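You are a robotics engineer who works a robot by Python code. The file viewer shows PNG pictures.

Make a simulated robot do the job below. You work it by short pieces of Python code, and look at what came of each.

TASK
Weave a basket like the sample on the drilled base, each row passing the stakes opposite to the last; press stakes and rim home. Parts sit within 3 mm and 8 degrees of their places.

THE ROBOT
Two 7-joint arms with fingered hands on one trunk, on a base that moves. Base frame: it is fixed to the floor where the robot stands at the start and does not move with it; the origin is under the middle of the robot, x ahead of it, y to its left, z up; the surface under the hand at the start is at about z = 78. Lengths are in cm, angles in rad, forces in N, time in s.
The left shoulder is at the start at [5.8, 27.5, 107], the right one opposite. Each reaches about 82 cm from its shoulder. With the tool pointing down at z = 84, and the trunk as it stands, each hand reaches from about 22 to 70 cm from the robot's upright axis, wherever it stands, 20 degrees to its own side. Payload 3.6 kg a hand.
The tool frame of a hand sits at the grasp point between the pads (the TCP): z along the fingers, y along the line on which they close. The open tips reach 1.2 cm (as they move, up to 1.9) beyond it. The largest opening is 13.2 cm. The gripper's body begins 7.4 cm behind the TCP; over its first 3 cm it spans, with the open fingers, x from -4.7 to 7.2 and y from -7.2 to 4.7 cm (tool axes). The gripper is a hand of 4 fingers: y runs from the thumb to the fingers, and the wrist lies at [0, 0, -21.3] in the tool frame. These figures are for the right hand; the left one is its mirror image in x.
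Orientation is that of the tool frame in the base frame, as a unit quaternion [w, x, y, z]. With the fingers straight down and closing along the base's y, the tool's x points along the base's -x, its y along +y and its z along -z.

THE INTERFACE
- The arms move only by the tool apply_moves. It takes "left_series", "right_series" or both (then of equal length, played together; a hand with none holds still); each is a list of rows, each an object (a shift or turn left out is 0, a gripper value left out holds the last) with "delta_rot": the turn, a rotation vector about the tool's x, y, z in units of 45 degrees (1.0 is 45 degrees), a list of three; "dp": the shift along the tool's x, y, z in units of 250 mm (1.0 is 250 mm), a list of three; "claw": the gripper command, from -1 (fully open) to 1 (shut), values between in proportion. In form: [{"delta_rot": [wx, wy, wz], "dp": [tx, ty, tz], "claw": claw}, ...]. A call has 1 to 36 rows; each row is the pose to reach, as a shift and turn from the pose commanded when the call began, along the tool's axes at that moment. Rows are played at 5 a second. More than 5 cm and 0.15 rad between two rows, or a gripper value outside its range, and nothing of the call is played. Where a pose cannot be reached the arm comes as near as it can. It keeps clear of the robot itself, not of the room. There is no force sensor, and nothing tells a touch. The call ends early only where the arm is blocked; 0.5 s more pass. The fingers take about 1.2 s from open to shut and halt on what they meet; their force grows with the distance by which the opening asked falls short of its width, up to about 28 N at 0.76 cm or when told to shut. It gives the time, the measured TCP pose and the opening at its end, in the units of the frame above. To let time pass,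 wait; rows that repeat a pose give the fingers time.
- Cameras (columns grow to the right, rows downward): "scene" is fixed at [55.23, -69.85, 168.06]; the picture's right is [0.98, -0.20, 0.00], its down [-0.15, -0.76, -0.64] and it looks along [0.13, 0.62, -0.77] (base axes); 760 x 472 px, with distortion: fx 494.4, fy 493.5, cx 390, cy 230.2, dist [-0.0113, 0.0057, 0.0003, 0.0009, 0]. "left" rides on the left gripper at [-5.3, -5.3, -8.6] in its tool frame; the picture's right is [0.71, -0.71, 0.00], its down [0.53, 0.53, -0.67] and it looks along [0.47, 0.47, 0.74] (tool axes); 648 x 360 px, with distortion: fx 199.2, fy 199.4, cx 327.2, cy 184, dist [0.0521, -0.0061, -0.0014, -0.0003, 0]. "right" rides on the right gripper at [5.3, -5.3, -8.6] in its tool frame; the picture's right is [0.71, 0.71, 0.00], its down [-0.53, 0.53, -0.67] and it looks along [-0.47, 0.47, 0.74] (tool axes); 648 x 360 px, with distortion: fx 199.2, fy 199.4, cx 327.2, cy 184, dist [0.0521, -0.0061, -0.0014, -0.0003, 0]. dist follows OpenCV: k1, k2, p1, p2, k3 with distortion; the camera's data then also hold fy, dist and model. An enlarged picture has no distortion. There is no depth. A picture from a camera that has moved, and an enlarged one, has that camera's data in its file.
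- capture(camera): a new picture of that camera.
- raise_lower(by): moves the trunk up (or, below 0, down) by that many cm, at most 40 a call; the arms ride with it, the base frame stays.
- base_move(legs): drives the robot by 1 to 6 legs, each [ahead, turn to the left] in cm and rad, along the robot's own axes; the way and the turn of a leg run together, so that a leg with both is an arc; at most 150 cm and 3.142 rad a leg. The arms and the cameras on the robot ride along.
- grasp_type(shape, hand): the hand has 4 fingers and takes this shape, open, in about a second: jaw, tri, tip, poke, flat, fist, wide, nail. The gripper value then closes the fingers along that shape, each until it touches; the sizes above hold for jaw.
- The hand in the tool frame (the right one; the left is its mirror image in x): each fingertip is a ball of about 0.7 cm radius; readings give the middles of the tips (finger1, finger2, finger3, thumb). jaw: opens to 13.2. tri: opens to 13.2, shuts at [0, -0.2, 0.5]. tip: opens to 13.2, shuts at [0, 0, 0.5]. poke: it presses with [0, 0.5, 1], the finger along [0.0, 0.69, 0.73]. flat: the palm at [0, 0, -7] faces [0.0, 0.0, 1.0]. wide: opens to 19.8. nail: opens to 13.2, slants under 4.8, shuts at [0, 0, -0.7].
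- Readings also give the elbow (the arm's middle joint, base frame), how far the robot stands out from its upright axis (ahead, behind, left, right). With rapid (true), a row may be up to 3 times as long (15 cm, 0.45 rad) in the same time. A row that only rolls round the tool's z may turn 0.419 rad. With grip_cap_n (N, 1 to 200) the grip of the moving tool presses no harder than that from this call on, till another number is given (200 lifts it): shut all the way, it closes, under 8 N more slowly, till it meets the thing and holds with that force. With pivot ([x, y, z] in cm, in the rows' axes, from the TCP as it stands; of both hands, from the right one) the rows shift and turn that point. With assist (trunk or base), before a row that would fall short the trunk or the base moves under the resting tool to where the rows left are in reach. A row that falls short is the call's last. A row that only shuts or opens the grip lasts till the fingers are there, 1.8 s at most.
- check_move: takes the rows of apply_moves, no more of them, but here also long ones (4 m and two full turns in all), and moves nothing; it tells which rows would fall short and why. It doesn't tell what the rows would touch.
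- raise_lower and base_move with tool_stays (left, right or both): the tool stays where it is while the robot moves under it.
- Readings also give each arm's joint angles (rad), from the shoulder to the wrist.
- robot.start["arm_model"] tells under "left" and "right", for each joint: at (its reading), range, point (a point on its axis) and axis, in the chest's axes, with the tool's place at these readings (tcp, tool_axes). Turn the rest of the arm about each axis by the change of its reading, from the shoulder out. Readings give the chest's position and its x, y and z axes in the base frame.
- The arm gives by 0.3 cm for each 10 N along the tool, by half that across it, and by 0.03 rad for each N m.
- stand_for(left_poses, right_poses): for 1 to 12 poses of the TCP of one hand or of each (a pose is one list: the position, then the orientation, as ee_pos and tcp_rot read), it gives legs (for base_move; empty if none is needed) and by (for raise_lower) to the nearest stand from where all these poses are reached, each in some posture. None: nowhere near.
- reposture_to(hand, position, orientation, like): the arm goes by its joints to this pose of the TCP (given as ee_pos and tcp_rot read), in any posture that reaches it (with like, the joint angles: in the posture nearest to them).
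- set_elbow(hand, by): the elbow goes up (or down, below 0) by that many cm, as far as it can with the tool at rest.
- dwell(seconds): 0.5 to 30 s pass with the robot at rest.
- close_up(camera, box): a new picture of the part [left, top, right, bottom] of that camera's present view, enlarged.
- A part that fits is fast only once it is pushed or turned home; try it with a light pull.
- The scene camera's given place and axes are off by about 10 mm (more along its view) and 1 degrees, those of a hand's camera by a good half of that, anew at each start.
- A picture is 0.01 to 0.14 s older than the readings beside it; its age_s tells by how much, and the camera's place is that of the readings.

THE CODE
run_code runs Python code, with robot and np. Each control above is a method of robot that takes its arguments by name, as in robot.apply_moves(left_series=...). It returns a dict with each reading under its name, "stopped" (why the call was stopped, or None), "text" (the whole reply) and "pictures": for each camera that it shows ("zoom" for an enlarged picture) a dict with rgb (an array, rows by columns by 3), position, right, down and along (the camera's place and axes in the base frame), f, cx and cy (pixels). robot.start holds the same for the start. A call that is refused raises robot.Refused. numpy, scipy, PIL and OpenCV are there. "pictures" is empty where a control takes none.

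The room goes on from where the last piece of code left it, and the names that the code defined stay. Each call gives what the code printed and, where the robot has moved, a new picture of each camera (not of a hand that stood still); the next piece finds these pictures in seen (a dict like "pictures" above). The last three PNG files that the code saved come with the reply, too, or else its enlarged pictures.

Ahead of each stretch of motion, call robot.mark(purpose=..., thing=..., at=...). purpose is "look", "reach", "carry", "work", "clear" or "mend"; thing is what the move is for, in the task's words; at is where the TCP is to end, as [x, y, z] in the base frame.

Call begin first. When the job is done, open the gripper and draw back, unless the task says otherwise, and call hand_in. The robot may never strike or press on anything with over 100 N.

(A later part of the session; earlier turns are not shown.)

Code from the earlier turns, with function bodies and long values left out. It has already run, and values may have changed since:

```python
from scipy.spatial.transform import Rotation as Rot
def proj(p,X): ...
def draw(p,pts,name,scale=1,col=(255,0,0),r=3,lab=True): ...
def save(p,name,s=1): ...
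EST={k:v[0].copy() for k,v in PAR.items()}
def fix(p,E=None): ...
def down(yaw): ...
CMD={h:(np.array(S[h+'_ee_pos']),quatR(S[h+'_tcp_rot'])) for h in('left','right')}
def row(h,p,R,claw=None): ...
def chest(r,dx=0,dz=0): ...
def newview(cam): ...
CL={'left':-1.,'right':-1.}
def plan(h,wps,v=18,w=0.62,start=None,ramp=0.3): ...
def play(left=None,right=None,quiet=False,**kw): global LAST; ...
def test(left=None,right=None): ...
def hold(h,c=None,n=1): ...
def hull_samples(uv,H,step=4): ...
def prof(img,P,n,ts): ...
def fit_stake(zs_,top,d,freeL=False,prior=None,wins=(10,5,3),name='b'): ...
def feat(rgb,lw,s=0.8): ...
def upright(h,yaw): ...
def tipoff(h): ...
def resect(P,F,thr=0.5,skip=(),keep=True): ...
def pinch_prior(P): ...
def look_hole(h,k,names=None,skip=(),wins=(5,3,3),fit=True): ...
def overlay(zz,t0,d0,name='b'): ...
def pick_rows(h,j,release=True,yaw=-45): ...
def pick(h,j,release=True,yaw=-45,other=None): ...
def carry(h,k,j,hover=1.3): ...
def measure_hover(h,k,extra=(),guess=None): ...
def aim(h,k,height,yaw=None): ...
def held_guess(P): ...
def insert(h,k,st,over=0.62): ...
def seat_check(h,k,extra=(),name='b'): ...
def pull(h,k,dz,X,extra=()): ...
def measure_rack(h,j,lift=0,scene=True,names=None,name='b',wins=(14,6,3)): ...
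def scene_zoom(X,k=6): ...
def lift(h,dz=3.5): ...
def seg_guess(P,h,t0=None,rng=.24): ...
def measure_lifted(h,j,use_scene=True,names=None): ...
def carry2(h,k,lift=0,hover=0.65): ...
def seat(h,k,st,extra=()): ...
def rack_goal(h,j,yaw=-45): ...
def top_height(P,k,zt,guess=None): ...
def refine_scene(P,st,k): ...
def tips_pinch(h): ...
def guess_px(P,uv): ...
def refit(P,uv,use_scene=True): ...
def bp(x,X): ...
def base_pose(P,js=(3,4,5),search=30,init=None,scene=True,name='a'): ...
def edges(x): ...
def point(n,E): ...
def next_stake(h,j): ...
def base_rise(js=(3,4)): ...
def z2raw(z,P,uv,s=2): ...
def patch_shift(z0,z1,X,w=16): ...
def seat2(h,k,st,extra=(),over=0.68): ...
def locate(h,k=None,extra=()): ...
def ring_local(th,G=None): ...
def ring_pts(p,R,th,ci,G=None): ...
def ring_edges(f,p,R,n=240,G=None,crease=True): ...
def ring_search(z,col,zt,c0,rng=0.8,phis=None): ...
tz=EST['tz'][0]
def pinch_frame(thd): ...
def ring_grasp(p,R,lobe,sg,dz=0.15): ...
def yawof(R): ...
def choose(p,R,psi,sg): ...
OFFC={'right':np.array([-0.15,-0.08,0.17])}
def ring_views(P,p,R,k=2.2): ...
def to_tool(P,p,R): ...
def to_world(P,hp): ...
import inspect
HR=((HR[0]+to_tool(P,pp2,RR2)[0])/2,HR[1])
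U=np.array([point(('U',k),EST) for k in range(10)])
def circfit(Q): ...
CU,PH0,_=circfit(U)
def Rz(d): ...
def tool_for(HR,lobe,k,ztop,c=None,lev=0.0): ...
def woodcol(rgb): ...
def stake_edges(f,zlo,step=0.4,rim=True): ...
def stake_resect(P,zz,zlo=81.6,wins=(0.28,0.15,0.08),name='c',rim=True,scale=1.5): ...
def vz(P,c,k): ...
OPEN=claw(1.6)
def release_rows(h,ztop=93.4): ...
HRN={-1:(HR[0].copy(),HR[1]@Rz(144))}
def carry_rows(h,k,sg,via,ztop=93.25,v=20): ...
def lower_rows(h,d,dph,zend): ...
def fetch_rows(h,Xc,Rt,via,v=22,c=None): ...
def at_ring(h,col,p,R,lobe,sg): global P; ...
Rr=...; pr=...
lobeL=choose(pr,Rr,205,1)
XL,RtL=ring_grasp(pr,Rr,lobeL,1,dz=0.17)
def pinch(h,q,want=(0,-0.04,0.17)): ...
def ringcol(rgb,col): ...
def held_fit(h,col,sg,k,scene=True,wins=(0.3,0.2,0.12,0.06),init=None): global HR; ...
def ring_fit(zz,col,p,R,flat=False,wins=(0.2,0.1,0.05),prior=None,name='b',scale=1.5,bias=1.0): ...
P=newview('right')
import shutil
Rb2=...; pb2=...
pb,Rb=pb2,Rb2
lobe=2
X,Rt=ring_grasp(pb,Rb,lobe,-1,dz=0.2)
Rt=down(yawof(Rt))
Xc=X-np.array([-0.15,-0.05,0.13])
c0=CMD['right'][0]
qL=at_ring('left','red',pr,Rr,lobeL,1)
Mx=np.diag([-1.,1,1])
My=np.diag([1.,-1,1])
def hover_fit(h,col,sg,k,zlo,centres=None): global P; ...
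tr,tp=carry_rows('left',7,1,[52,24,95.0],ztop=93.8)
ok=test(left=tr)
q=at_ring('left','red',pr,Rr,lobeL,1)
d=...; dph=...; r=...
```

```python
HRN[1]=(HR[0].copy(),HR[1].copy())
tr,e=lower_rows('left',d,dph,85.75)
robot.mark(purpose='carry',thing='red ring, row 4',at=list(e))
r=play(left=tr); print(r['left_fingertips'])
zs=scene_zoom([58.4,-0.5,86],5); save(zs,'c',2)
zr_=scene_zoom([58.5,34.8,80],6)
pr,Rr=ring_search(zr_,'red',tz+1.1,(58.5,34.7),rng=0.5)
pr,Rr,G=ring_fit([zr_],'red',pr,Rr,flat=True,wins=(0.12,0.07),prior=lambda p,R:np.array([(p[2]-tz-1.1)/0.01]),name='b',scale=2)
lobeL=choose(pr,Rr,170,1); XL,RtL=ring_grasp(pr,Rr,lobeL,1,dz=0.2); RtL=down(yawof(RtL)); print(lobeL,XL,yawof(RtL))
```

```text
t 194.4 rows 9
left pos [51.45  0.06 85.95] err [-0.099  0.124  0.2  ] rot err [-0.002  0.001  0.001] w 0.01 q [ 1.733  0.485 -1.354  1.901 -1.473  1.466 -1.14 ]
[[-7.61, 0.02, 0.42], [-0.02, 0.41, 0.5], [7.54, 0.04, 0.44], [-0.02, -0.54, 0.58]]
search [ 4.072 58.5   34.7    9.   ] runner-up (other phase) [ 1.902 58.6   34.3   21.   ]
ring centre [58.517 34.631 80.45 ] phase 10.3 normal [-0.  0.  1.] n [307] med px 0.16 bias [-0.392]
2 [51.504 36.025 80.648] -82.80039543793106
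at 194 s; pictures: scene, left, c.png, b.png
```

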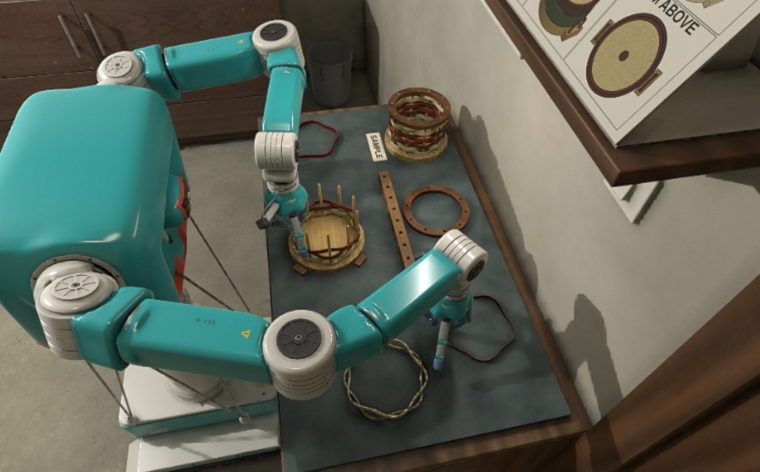

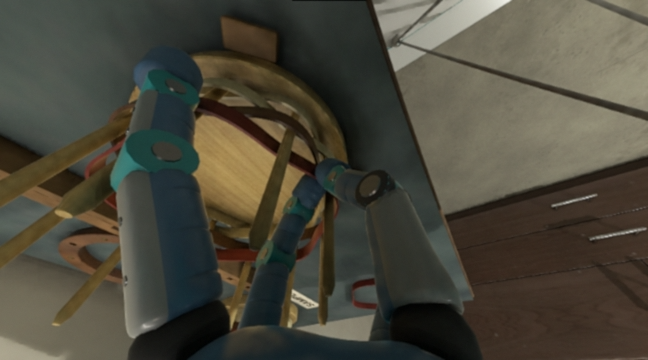

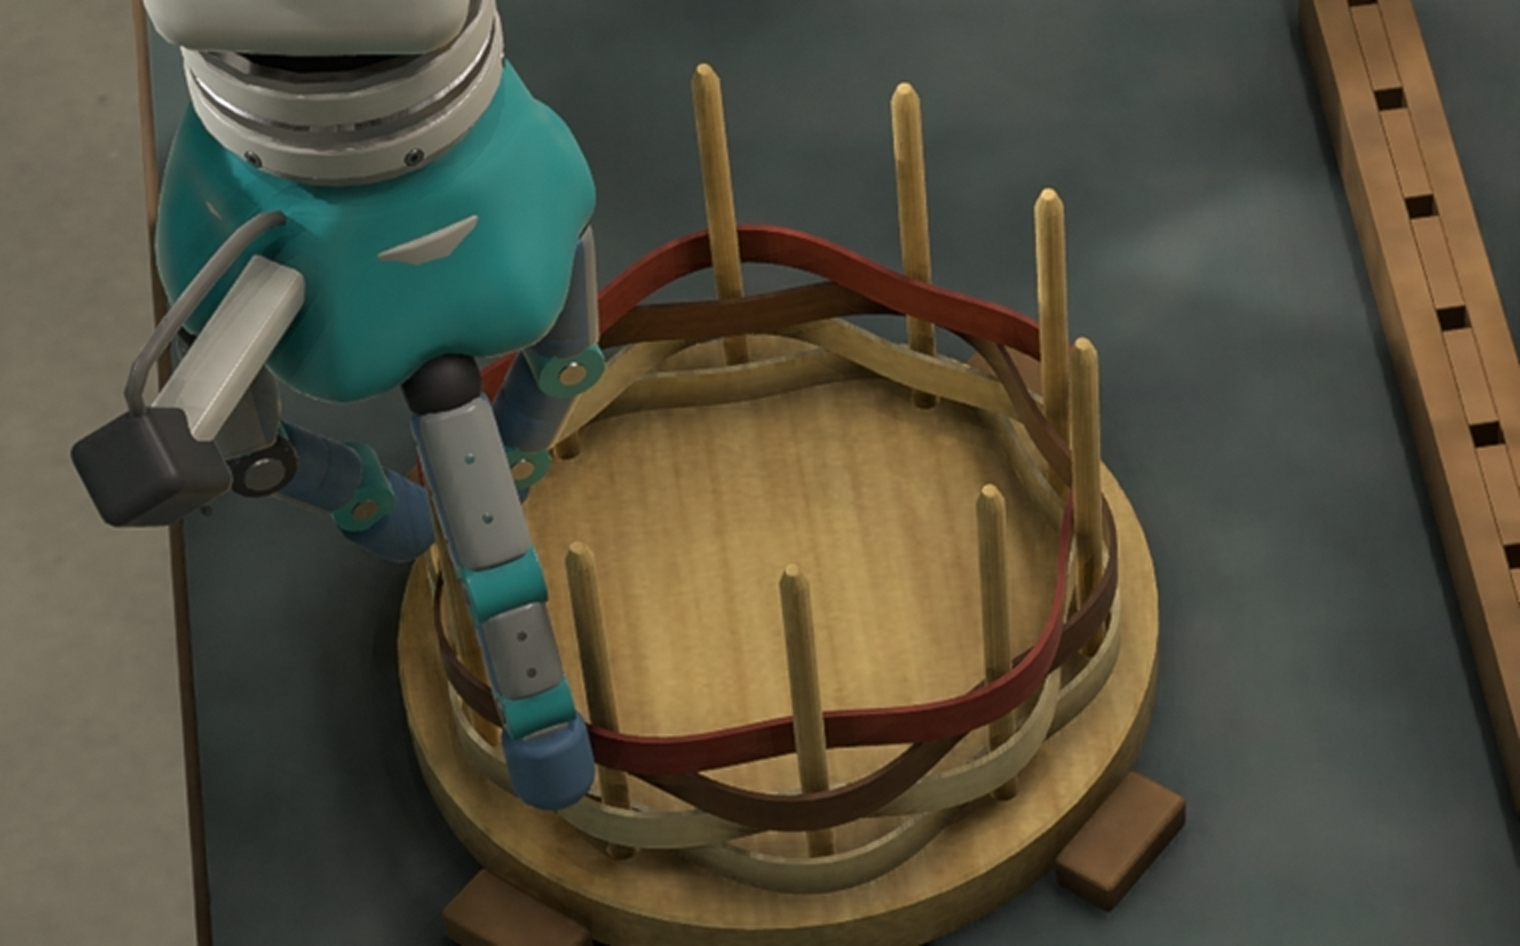

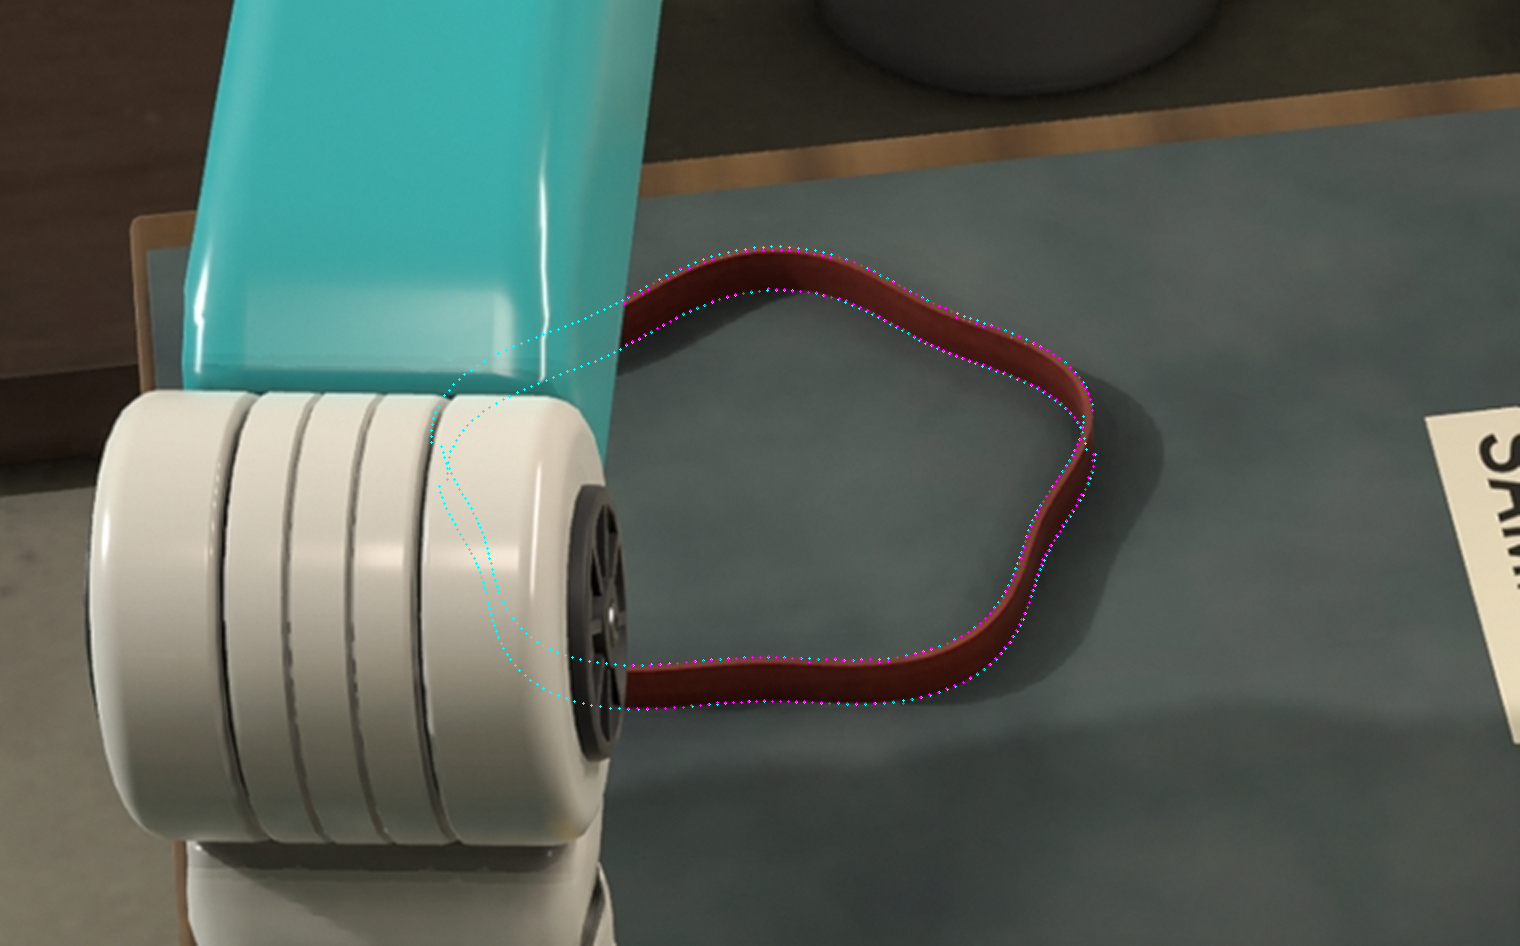

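```python
def fetch_rows(h,Xc,Rt,via,v=22,c=None):
    c0=CMD[h][0]; c=OPEN if c is None else c
    return plan(h,[dict(p=c0+[0,0,0.8],v=7),dict(p=[c0[0],c0[1],95.0],b=1.8,v=14),dict(p=via,b=6),dict(p=Xc+[0,0,5.5],R=Rt,b=3),dict(p=Xc+[0,0,1.4],v=10)],v=v,start=(CMD[h][0],CMD[h][1],c))
XcL=XL-np.array([-0.2,0,0.1]); trL=fetch_rows('left',XcL,RtL,[51.5,15,94.5]); print(test(left=trL))
robot.mark(purpose='clear',thing='red ring, row 4',at=list(CMD['left'][0]))
r=play(left=hold('left',OPEN,1),quiet=True)
robot.mark(purpose='reach',thing='red ring, row 5',at=list(XL))
r=play(left=trL); print(r['left_fingertips'])
qL=at_ring('left','red',pr,Rr,lobeL,1)
zs=scene_zoom([58.4,-0.5,86],5); save(zs,'c',2)
```

```text
True
t 199.5 rows 16
left pos [51.55 36.11 82.02] err [-0.154  0.085  0.072] rot err [0.    0.    0.003] w 1.55 q [ 1.192  1.628 -1.218  2.292 -1.538  1.326 -2.066]
[[-9.5, -0.02, -0.8], [-0.03, 1.51, 0.45], [9.56, 0.06, -0.98], [0.05, -1.47, 0.48]]
ring centre [58.598 34.599 80.411] phase 10.5 normal [0.001 0.    1.   ] n [283] med px 0.29 bias [-0.556]
pinch point in tool [0.015 0.027 1.557] yaw err 0.0
at 200 s; pictures: scene, left, b.png, c.png
```

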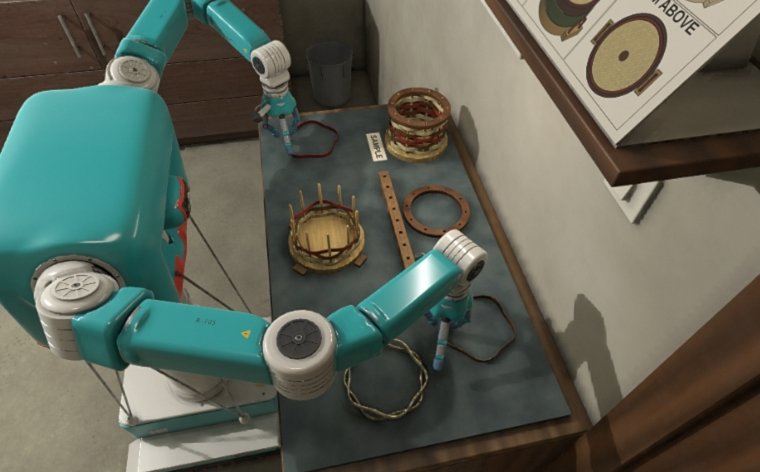

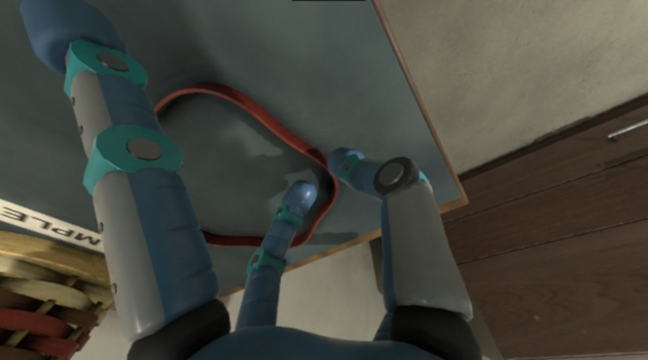

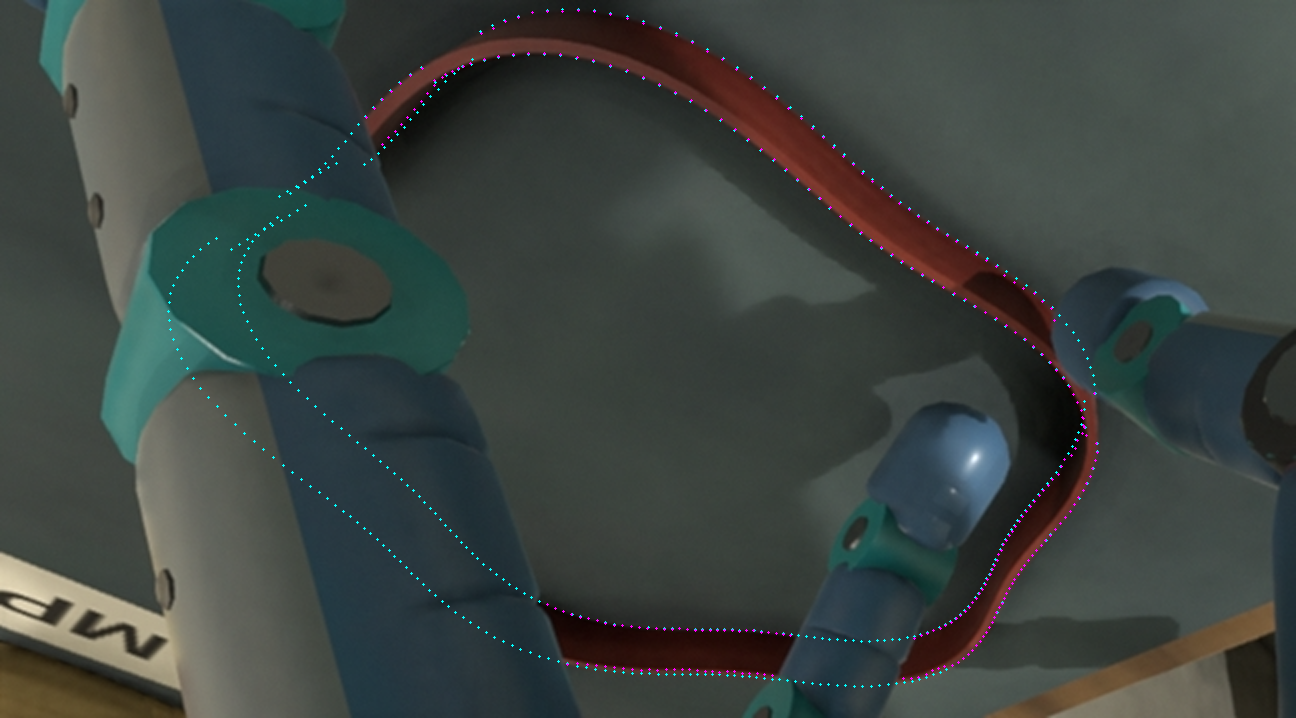

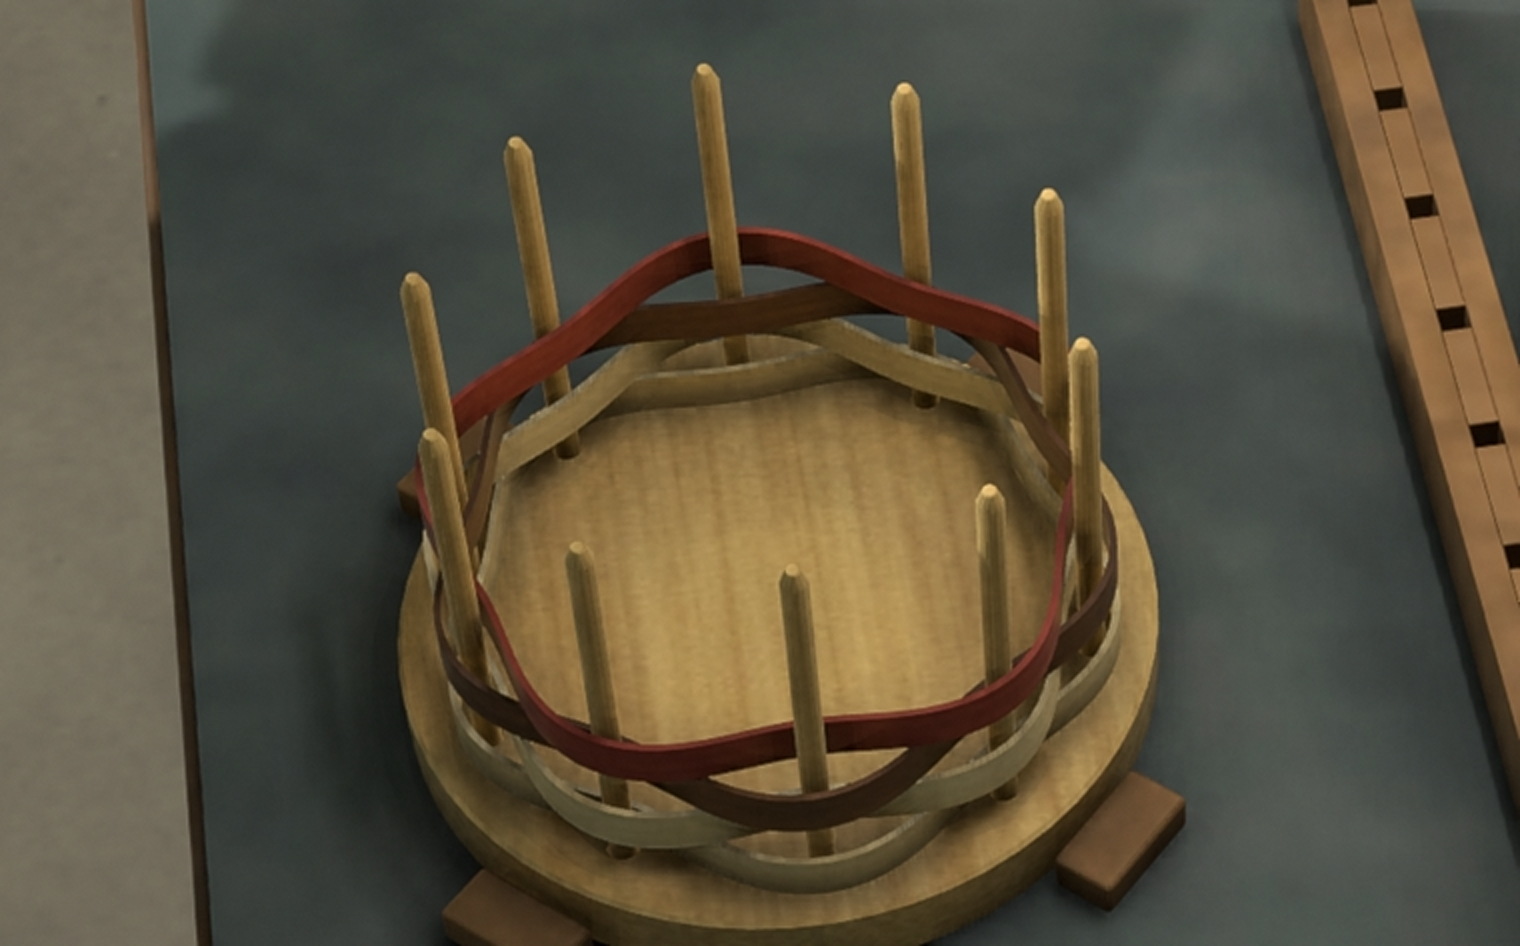

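```python
def pinch(h,q,want=(0,-0.04,0.17)):
    c0,R0_=CMD[h]; p=c0+R0_@(q-np.array(want))
    return play(**{h:plan(h,[dict(p=p,v=4)])+[(p,R0_,1.0)]},grip_cap_n=7)
robot.mark(purpose='reach',thing='red ring, row 5',at=list(XL))
r=pinch('left',qL,want=(0,0.03,0.2)); print(r['left_fingertips'])
q=at_ring('left','red',pr,Rr,lobeL,1)
OFFC['left']=np.array([-0.18,-0.04,0.1])
tr,tp=carry_rows('left',6,1,[52,27.5,95.0],ztop=93.8); ok=test(left=tr); print(ok,tp,yawof(tr[-1][1]))
if ok and abs(q[0])<0.3 and q[2]<0.42:
    robot.mark(purpose='carry',thing='red ring, row 5',at=list(tp))
    r=play(left=tr); print(r['left_fingertips'])
    pp,RR,d,dph=hover_fit('left','red',1,6,86.0)
```

```text
t 201.6 rows 5
left pos [51.36 36.13 80.72] err [-0.339  0.09   0.128] rot err [0.    0.    0.003] w 0.05 q [ 1.162  1.616 -1.234  2.29  -1.576  1.3   -2.058]
[[-9.2, -0.03, -0.6], [0.03, 0.46, 0.48], [9.37, -0.03, -0.78], [0.06, -0.51, 0.46]]
ring centre [58.571 34.717 80.39 ] phase 10.4 normal [0.001 0.    1.   ] n [245] med px 0.28 bias [-0.429]
pinch point in tool [0.043 0.113 0.147] yaw err 0.2
True [52.869  3.97  94.199] -112.2515269012693
t 204.9 rows 15
left pos [52.97  4.12 94.12] err [-0.079  0.11   0.021] rot err [-0.005  0.004  0.004] w 0.05 q [ 1.765  0.637 -1.169  1.918 -1.332  1.637 -1.855]
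[[-7.69, -0.05, 0.44], [0.03, 0.46, 0.48], [7.67, -0.01, 0.31], [0.06, -0.51, 0.46]]
stakes: n 169 med px 0.67 V [ 0.291  0.064 -0.041  0.001 -0.006  0.003] true-cmd [-0.212  0.173  0.053] rot [-0.006  0.005 -0.002]
ring centre [58.415 -0.466 93.587] phase 54.1 normal [ 0.055 -0.042  0.998] n [233, 433] med px 0.35 bias [-1.033 -0.592]
in hand [-2.176  6.928  0.565] before [-2.093  6.916  0.4  ] turn [ 0.007  0.007 -0.002] pinch pt [-0.091  0.106  0.075]
off centre [-0.067  0.122] phase err -0.03
stakes in tool [[-2.78, 0.03, 2.87], [1.42, 1.04, 2.83], [-6.78, 1.68, 2.89]]
at 205 s; pictures: scene, left, c.png, b.png
```

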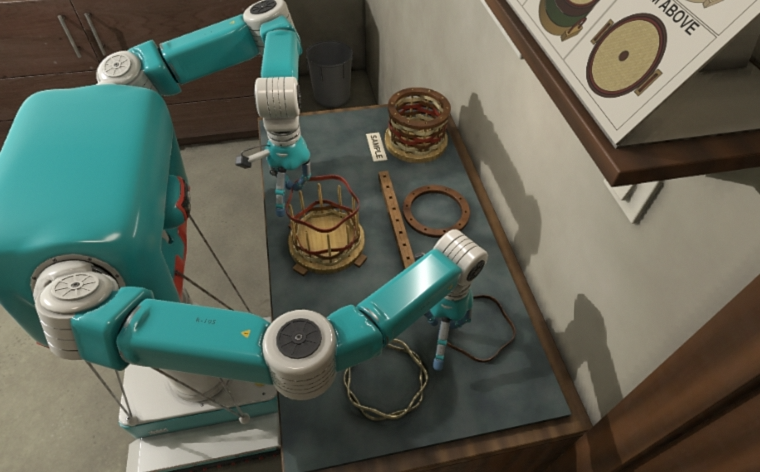

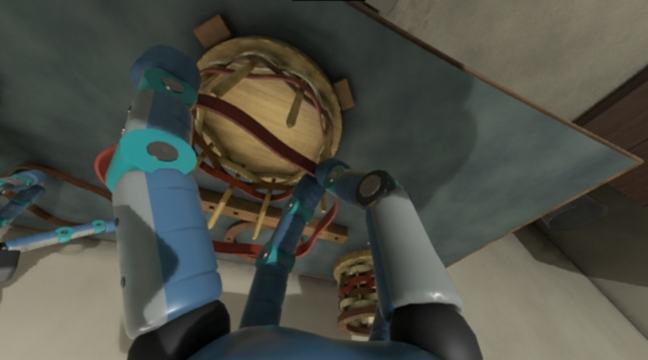

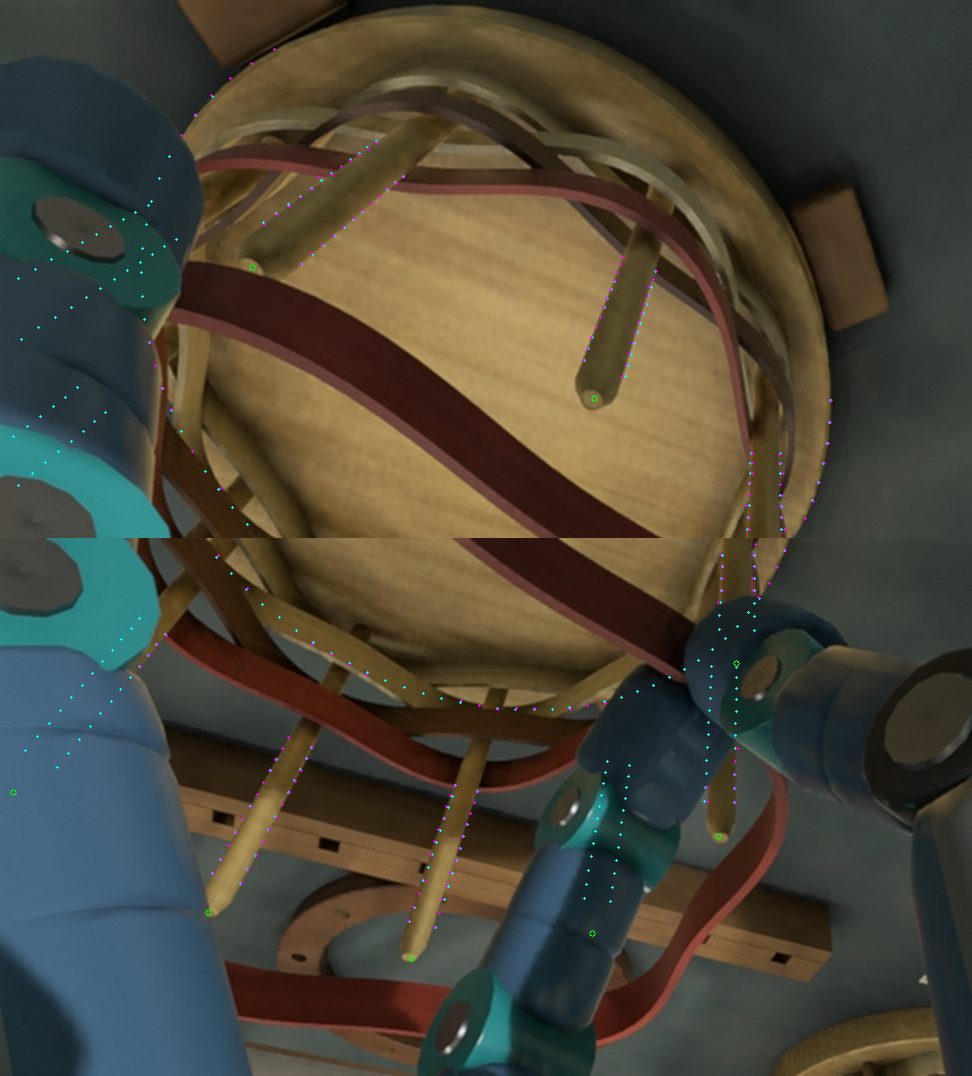

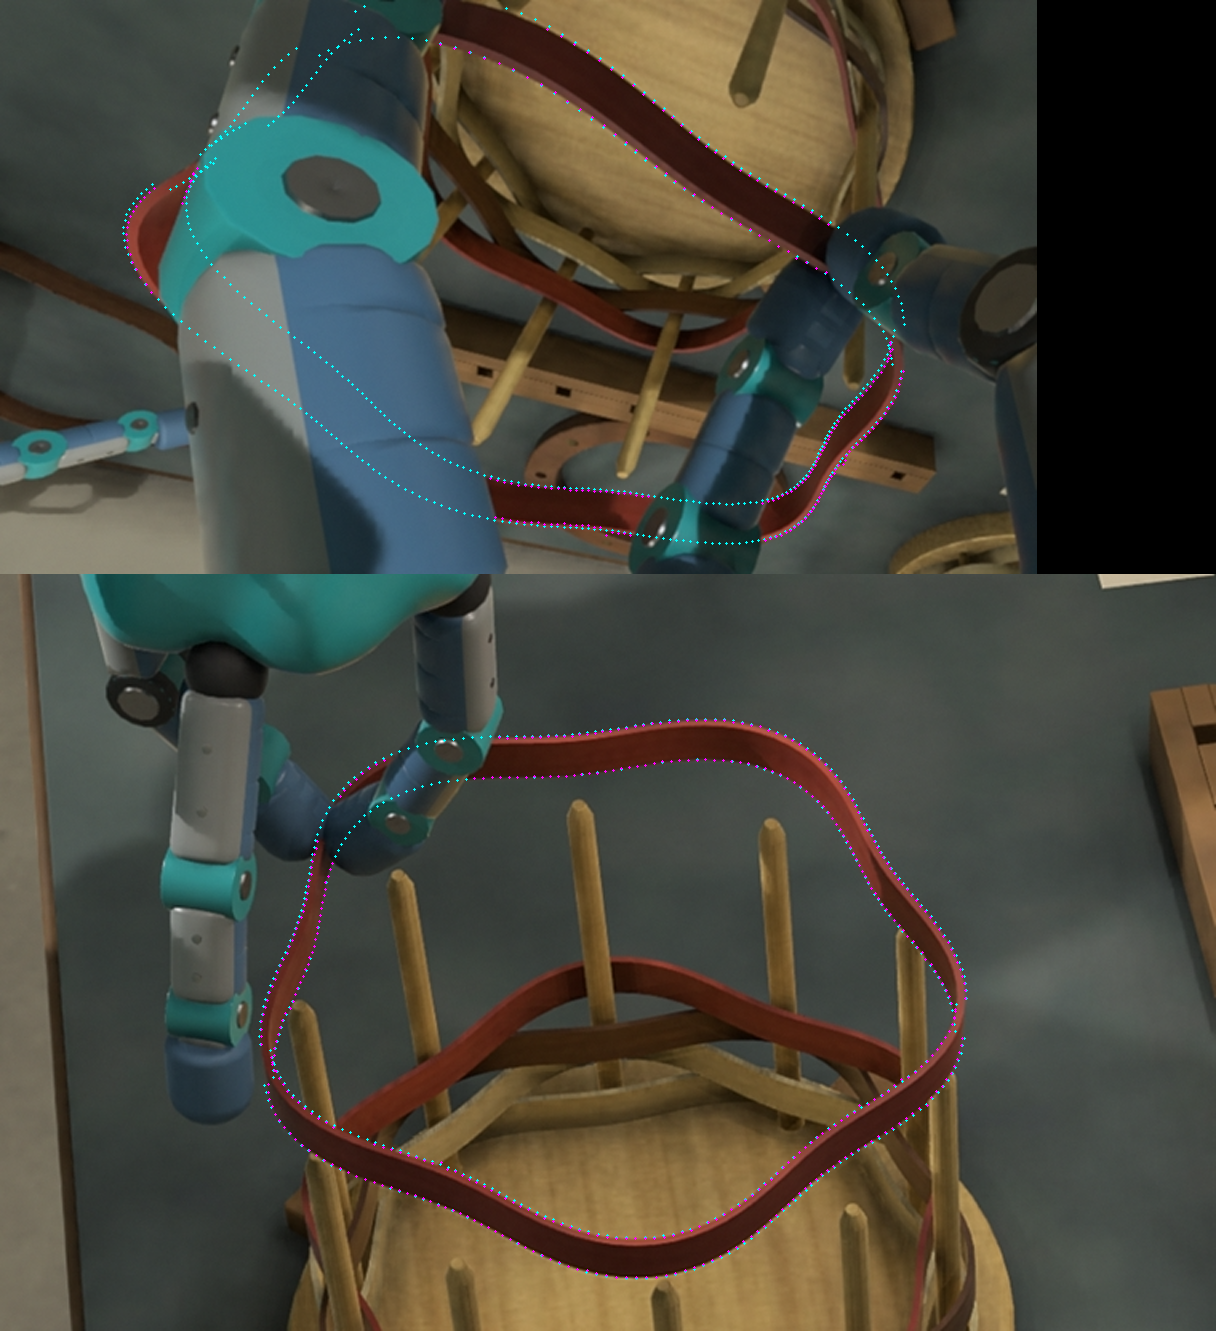

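```python
tr,e=lower_rows('left',d,dph,86.87)
robot.mark(purpose='carry',thing='red ring, row 5',at=list(e))
r=play(left=tr); print(r['left_fingertips'])
zs=scene_zoom([58.4,-0.5,86],5); save(zs,'c',2)
qR=at_ring('right','brown',pb,Rb,lobe,-1)
zm=scene_zoom([85.08,4.1,80.5],6); draw(zm,proj(fix(zm),[point(('M',k),EST) for k in range(10)]),'a',2)
```

```text
t 207.2 rows 9
left pos [53.02  3.93 87.13] err [-0.097  0.042  0.26 ] rot err [-0.007  0.003  0.004] w 0.05 q [ 1.677  0.609 -1.293  1.957 -1.471  1.522 -1.836]
[[-7.69, -0.05, 0.44], [0.03, 0.46, 0.48], [7.67, -0.01, 0.31], [0.06, -0.51, 0.46]]
ring centre [ 85.058 -26.807  80.431] phase 47.3 normal [ 0.001 -0.     1.   ] n [304] med px 0.36 bias [-0.699]
pinch point in tool [-0.163  0.021  2.382] yaw err -0.3
at 207 s; pictures: scene, left, c.png, b.png, a.png
```

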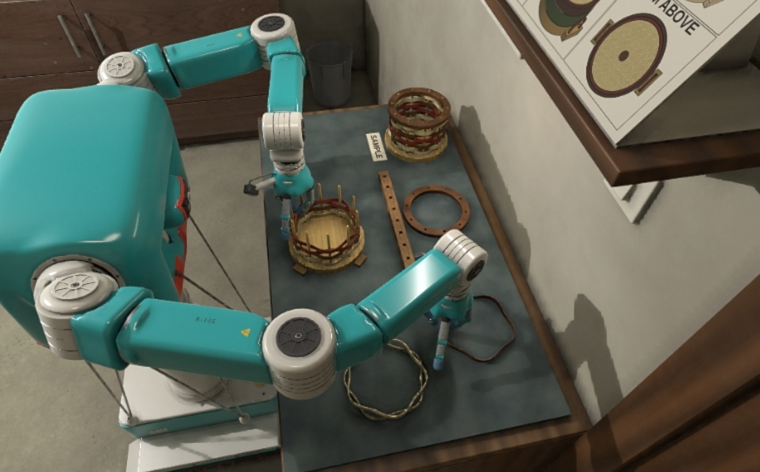

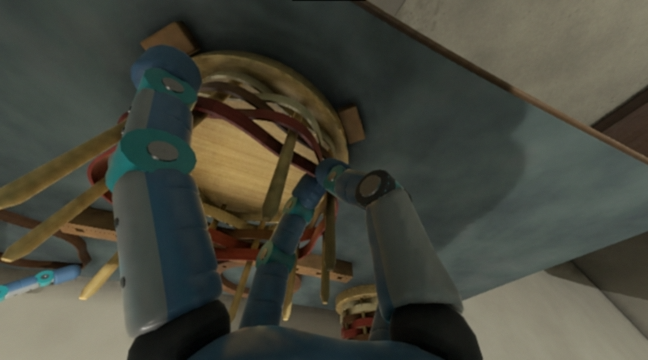

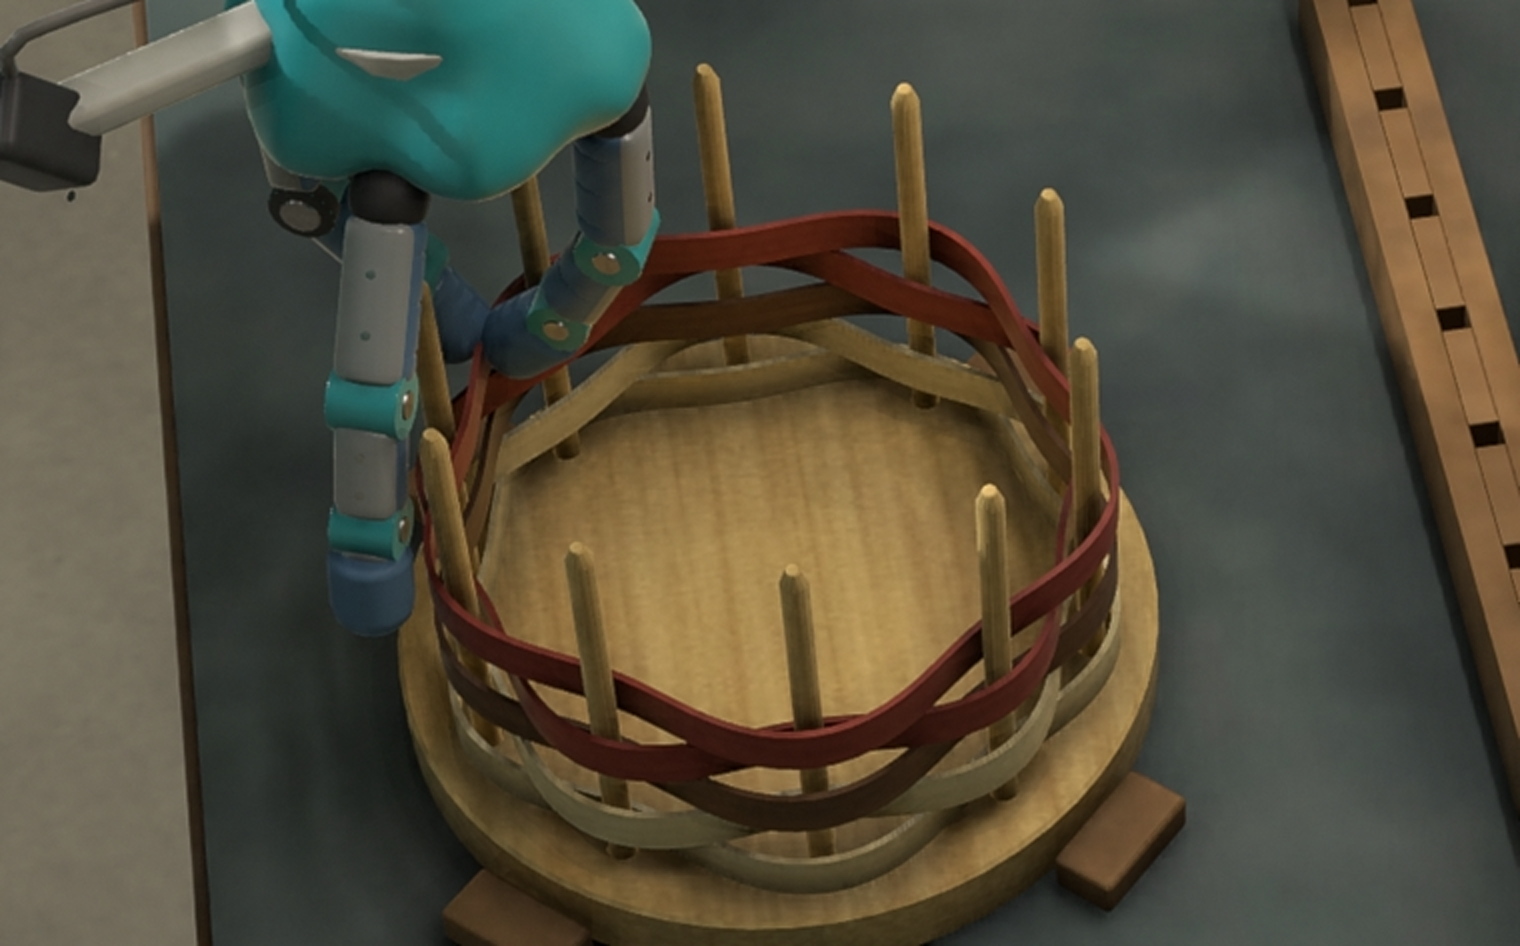

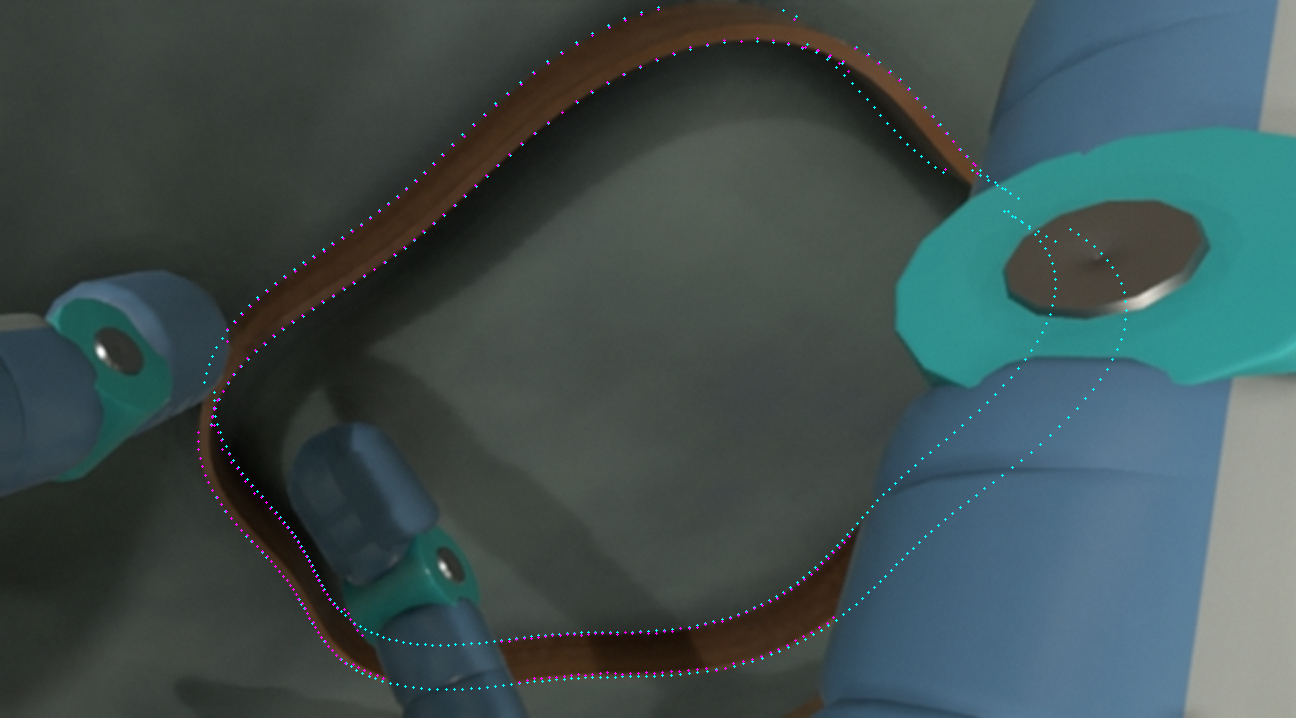

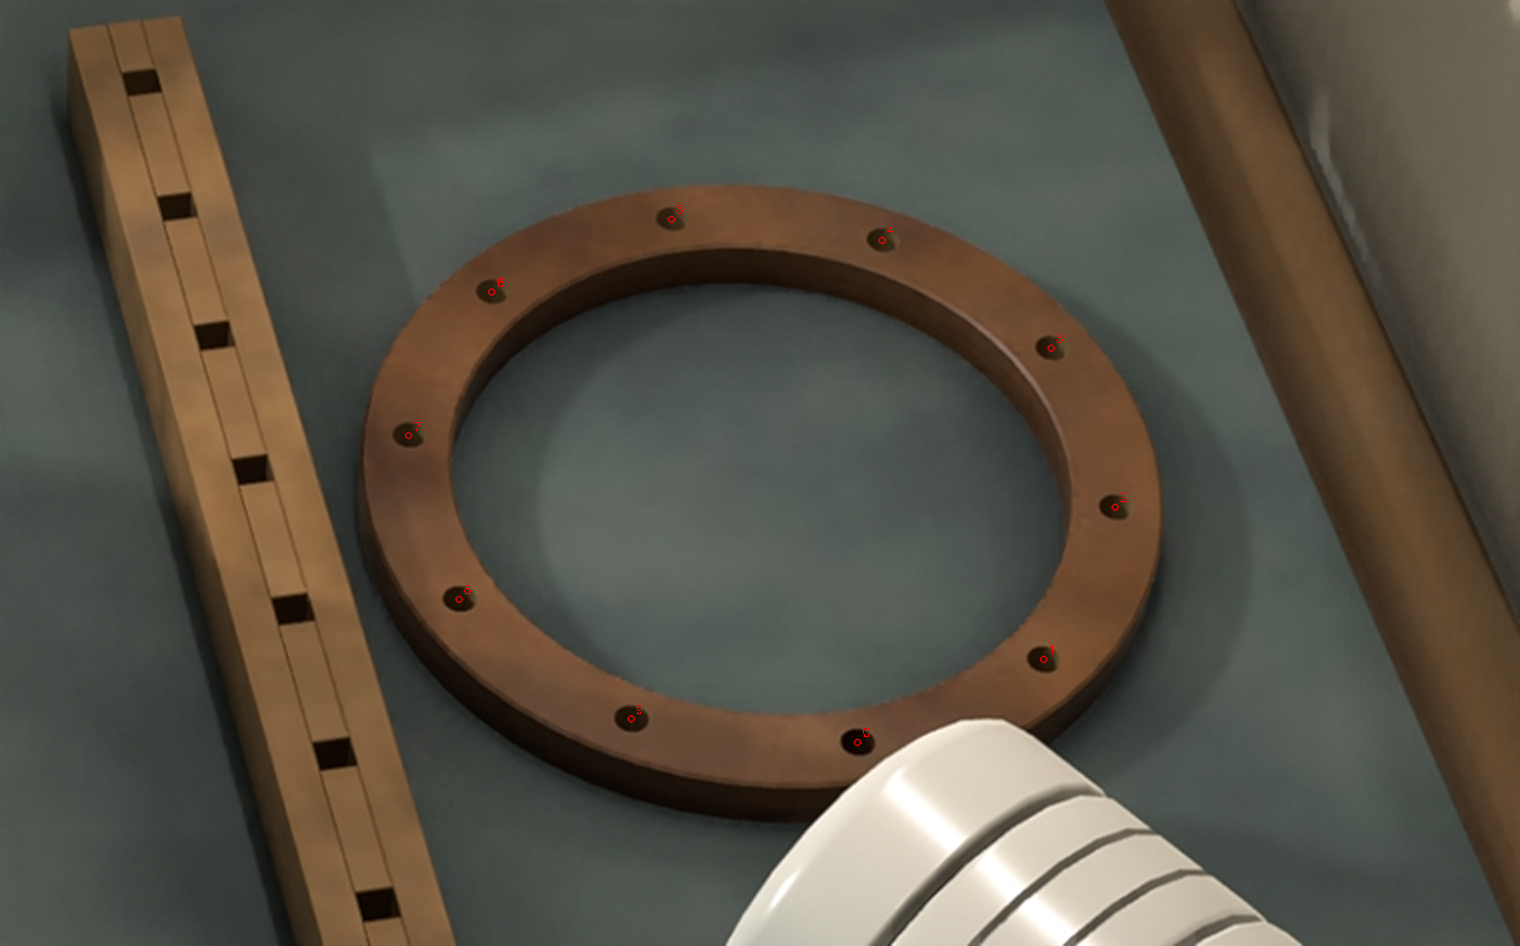

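```python
def quat(R): q=Rot.from_matrix(R).as_quat(); return [q[3],q[0],q[1],q[2]]
Cm=np.array([85.08,4.125,80.53])
for yaw in(-45,-135):
  for z in (80.0,):
    t=robot.check_move(left_series=[row('left',np.r_[Cm[:2],z],down(yaw),CL['left'])])['text']; print(yaw,z,t)
    try: print(robot.stand_for(left_poses=[list(np.r_[Cm[:2],z])+quat(down(yaw)),list(np.r_[CU,91.0])+quat(down(yaw))])['text'])
    except Exception as e: print(e)
print(robot.start['text'][:1500])
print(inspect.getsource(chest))
```

```text
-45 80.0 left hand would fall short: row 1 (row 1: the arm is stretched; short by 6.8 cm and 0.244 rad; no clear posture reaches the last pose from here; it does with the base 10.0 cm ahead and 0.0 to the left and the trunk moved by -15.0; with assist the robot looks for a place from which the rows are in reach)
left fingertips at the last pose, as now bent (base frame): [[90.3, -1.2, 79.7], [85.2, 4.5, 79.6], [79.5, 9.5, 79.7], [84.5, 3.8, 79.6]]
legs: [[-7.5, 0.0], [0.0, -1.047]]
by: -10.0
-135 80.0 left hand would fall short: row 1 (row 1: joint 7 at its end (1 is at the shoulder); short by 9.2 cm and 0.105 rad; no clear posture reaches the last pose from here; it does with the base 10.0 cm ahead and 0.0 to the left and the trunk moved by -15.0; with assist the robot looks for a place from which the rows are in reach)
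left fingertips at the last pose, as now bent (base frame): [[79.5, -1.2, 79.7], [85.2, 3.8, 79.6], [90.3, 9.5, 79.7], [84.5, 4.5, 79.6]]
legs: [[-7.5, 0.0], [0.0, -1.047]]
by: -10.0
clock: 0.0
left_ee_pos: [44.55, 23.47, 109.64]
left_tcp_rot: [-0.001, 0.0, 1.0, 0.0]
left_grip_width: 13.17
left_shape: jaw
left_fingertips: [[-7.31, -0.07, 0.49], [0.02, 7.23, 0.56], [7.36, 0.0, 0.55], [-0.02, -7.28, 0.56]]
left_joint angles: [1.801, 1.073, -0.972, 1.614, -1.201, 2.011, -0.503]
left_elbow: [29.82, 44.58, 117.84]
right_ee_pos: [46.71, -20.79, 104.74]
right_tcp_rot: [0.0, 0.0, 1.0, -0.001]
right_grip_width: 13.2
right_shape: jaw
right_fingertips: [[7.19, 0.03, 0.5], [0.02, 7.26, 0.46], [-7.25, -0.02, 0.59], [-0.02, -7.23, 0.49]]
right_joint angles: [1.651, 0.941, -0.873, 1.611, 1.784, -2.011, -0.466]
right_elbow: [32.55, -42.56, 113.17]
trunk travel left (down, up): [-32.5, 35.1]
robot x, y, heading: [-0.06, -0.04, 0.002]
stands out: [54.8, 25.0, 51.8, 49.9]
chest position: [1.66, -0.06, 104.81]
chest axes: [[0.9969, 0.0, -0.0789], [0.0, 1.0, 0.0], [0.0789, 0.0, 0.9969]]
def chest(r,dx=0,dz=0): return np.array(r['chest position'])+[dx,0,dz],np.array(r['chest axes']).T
at 207 s; pictures: scene
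```

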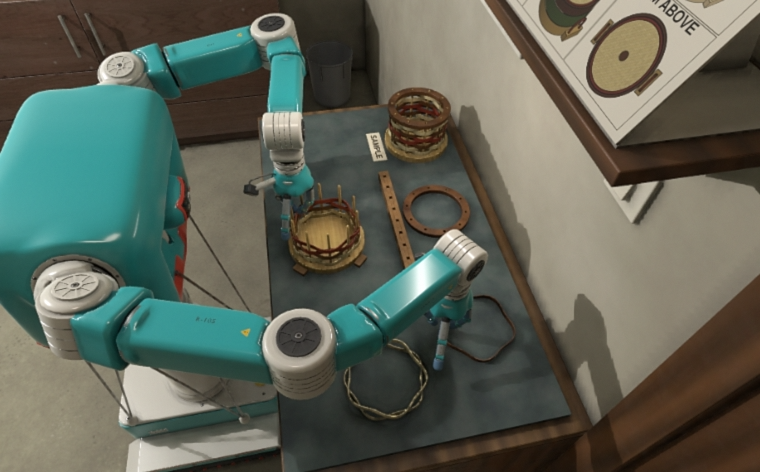

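```python
c0=CMD['left'][0]
trL=plan('left',[dict(p=c0+[0,0,0.8],v=7),dict(p=[c0[0],c0[1],95.5],b=2,v=14),dict(p=[54,16,97],b=6),dict(p=[57,31,99],R=down(-40))],v=22,start=(c0,CMD['left'][1],OPEN))
c1,R1=CMD['right']; p=c1+R1@(qR-np.array([0,-0.02,0.2]))
trR=plan('right',[dict(p=p,v=4)]); trR=trR+[(p,R1,1.0)]
print(len(trL),len(trR),test(left=trL,right=trR))
robot.mark(purpose='clear',thing='red ring, row 5',at=[57,31,99])
r=play(left=hold('left',OPEN,1),quiet=True)
robot.mark(purpose='reach',thing='brown ring, row 6',at=list(p))
r=play(left=trL,right=trR,grip_cap_n=7); print(r['right_fingertips'])
q=at_ring('right','brown',pb,Rb,lobe,-1)
zs=scene_zoom([58.4,-0.5,86],5); save(zs,'c',2)
```

```text
18 6 True
t 212.8 rows 18
left pos [56.83 31.13 99.23] err [-0.17  0.13  0.23] rot err [-0.001  0.003  0.005] w 1.53 q [ 1.682  1.454 -1.164  2.009 -1.182  1.714 -1.295]
right pos [ 77.94 -26.78  80.72] err [-0.168 -0.211  0.208] rot err [ 0.002  0.001 -0.001] w 0.01 q [ 1.477  0.764 -1.311  1.019  1.599 -1.484  0.934]
[[8.44, 0.03, 0.07], [-0.03, 0.5, 0.5], [-7.61, 0.08, 0.42], [-0.1, -0.39, 0.37]]
ring centre [ 85.112 -26.994  80.507] phase 46.7 normal [ 0.001 -0.     1.   ] n [238] med px 0.57 bias [-0.287]
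pinch point in tool [0.045 0.004 0.177] yaw err 0.3
at 213 s; pictures: scene, right, left, b.png, c.png
```

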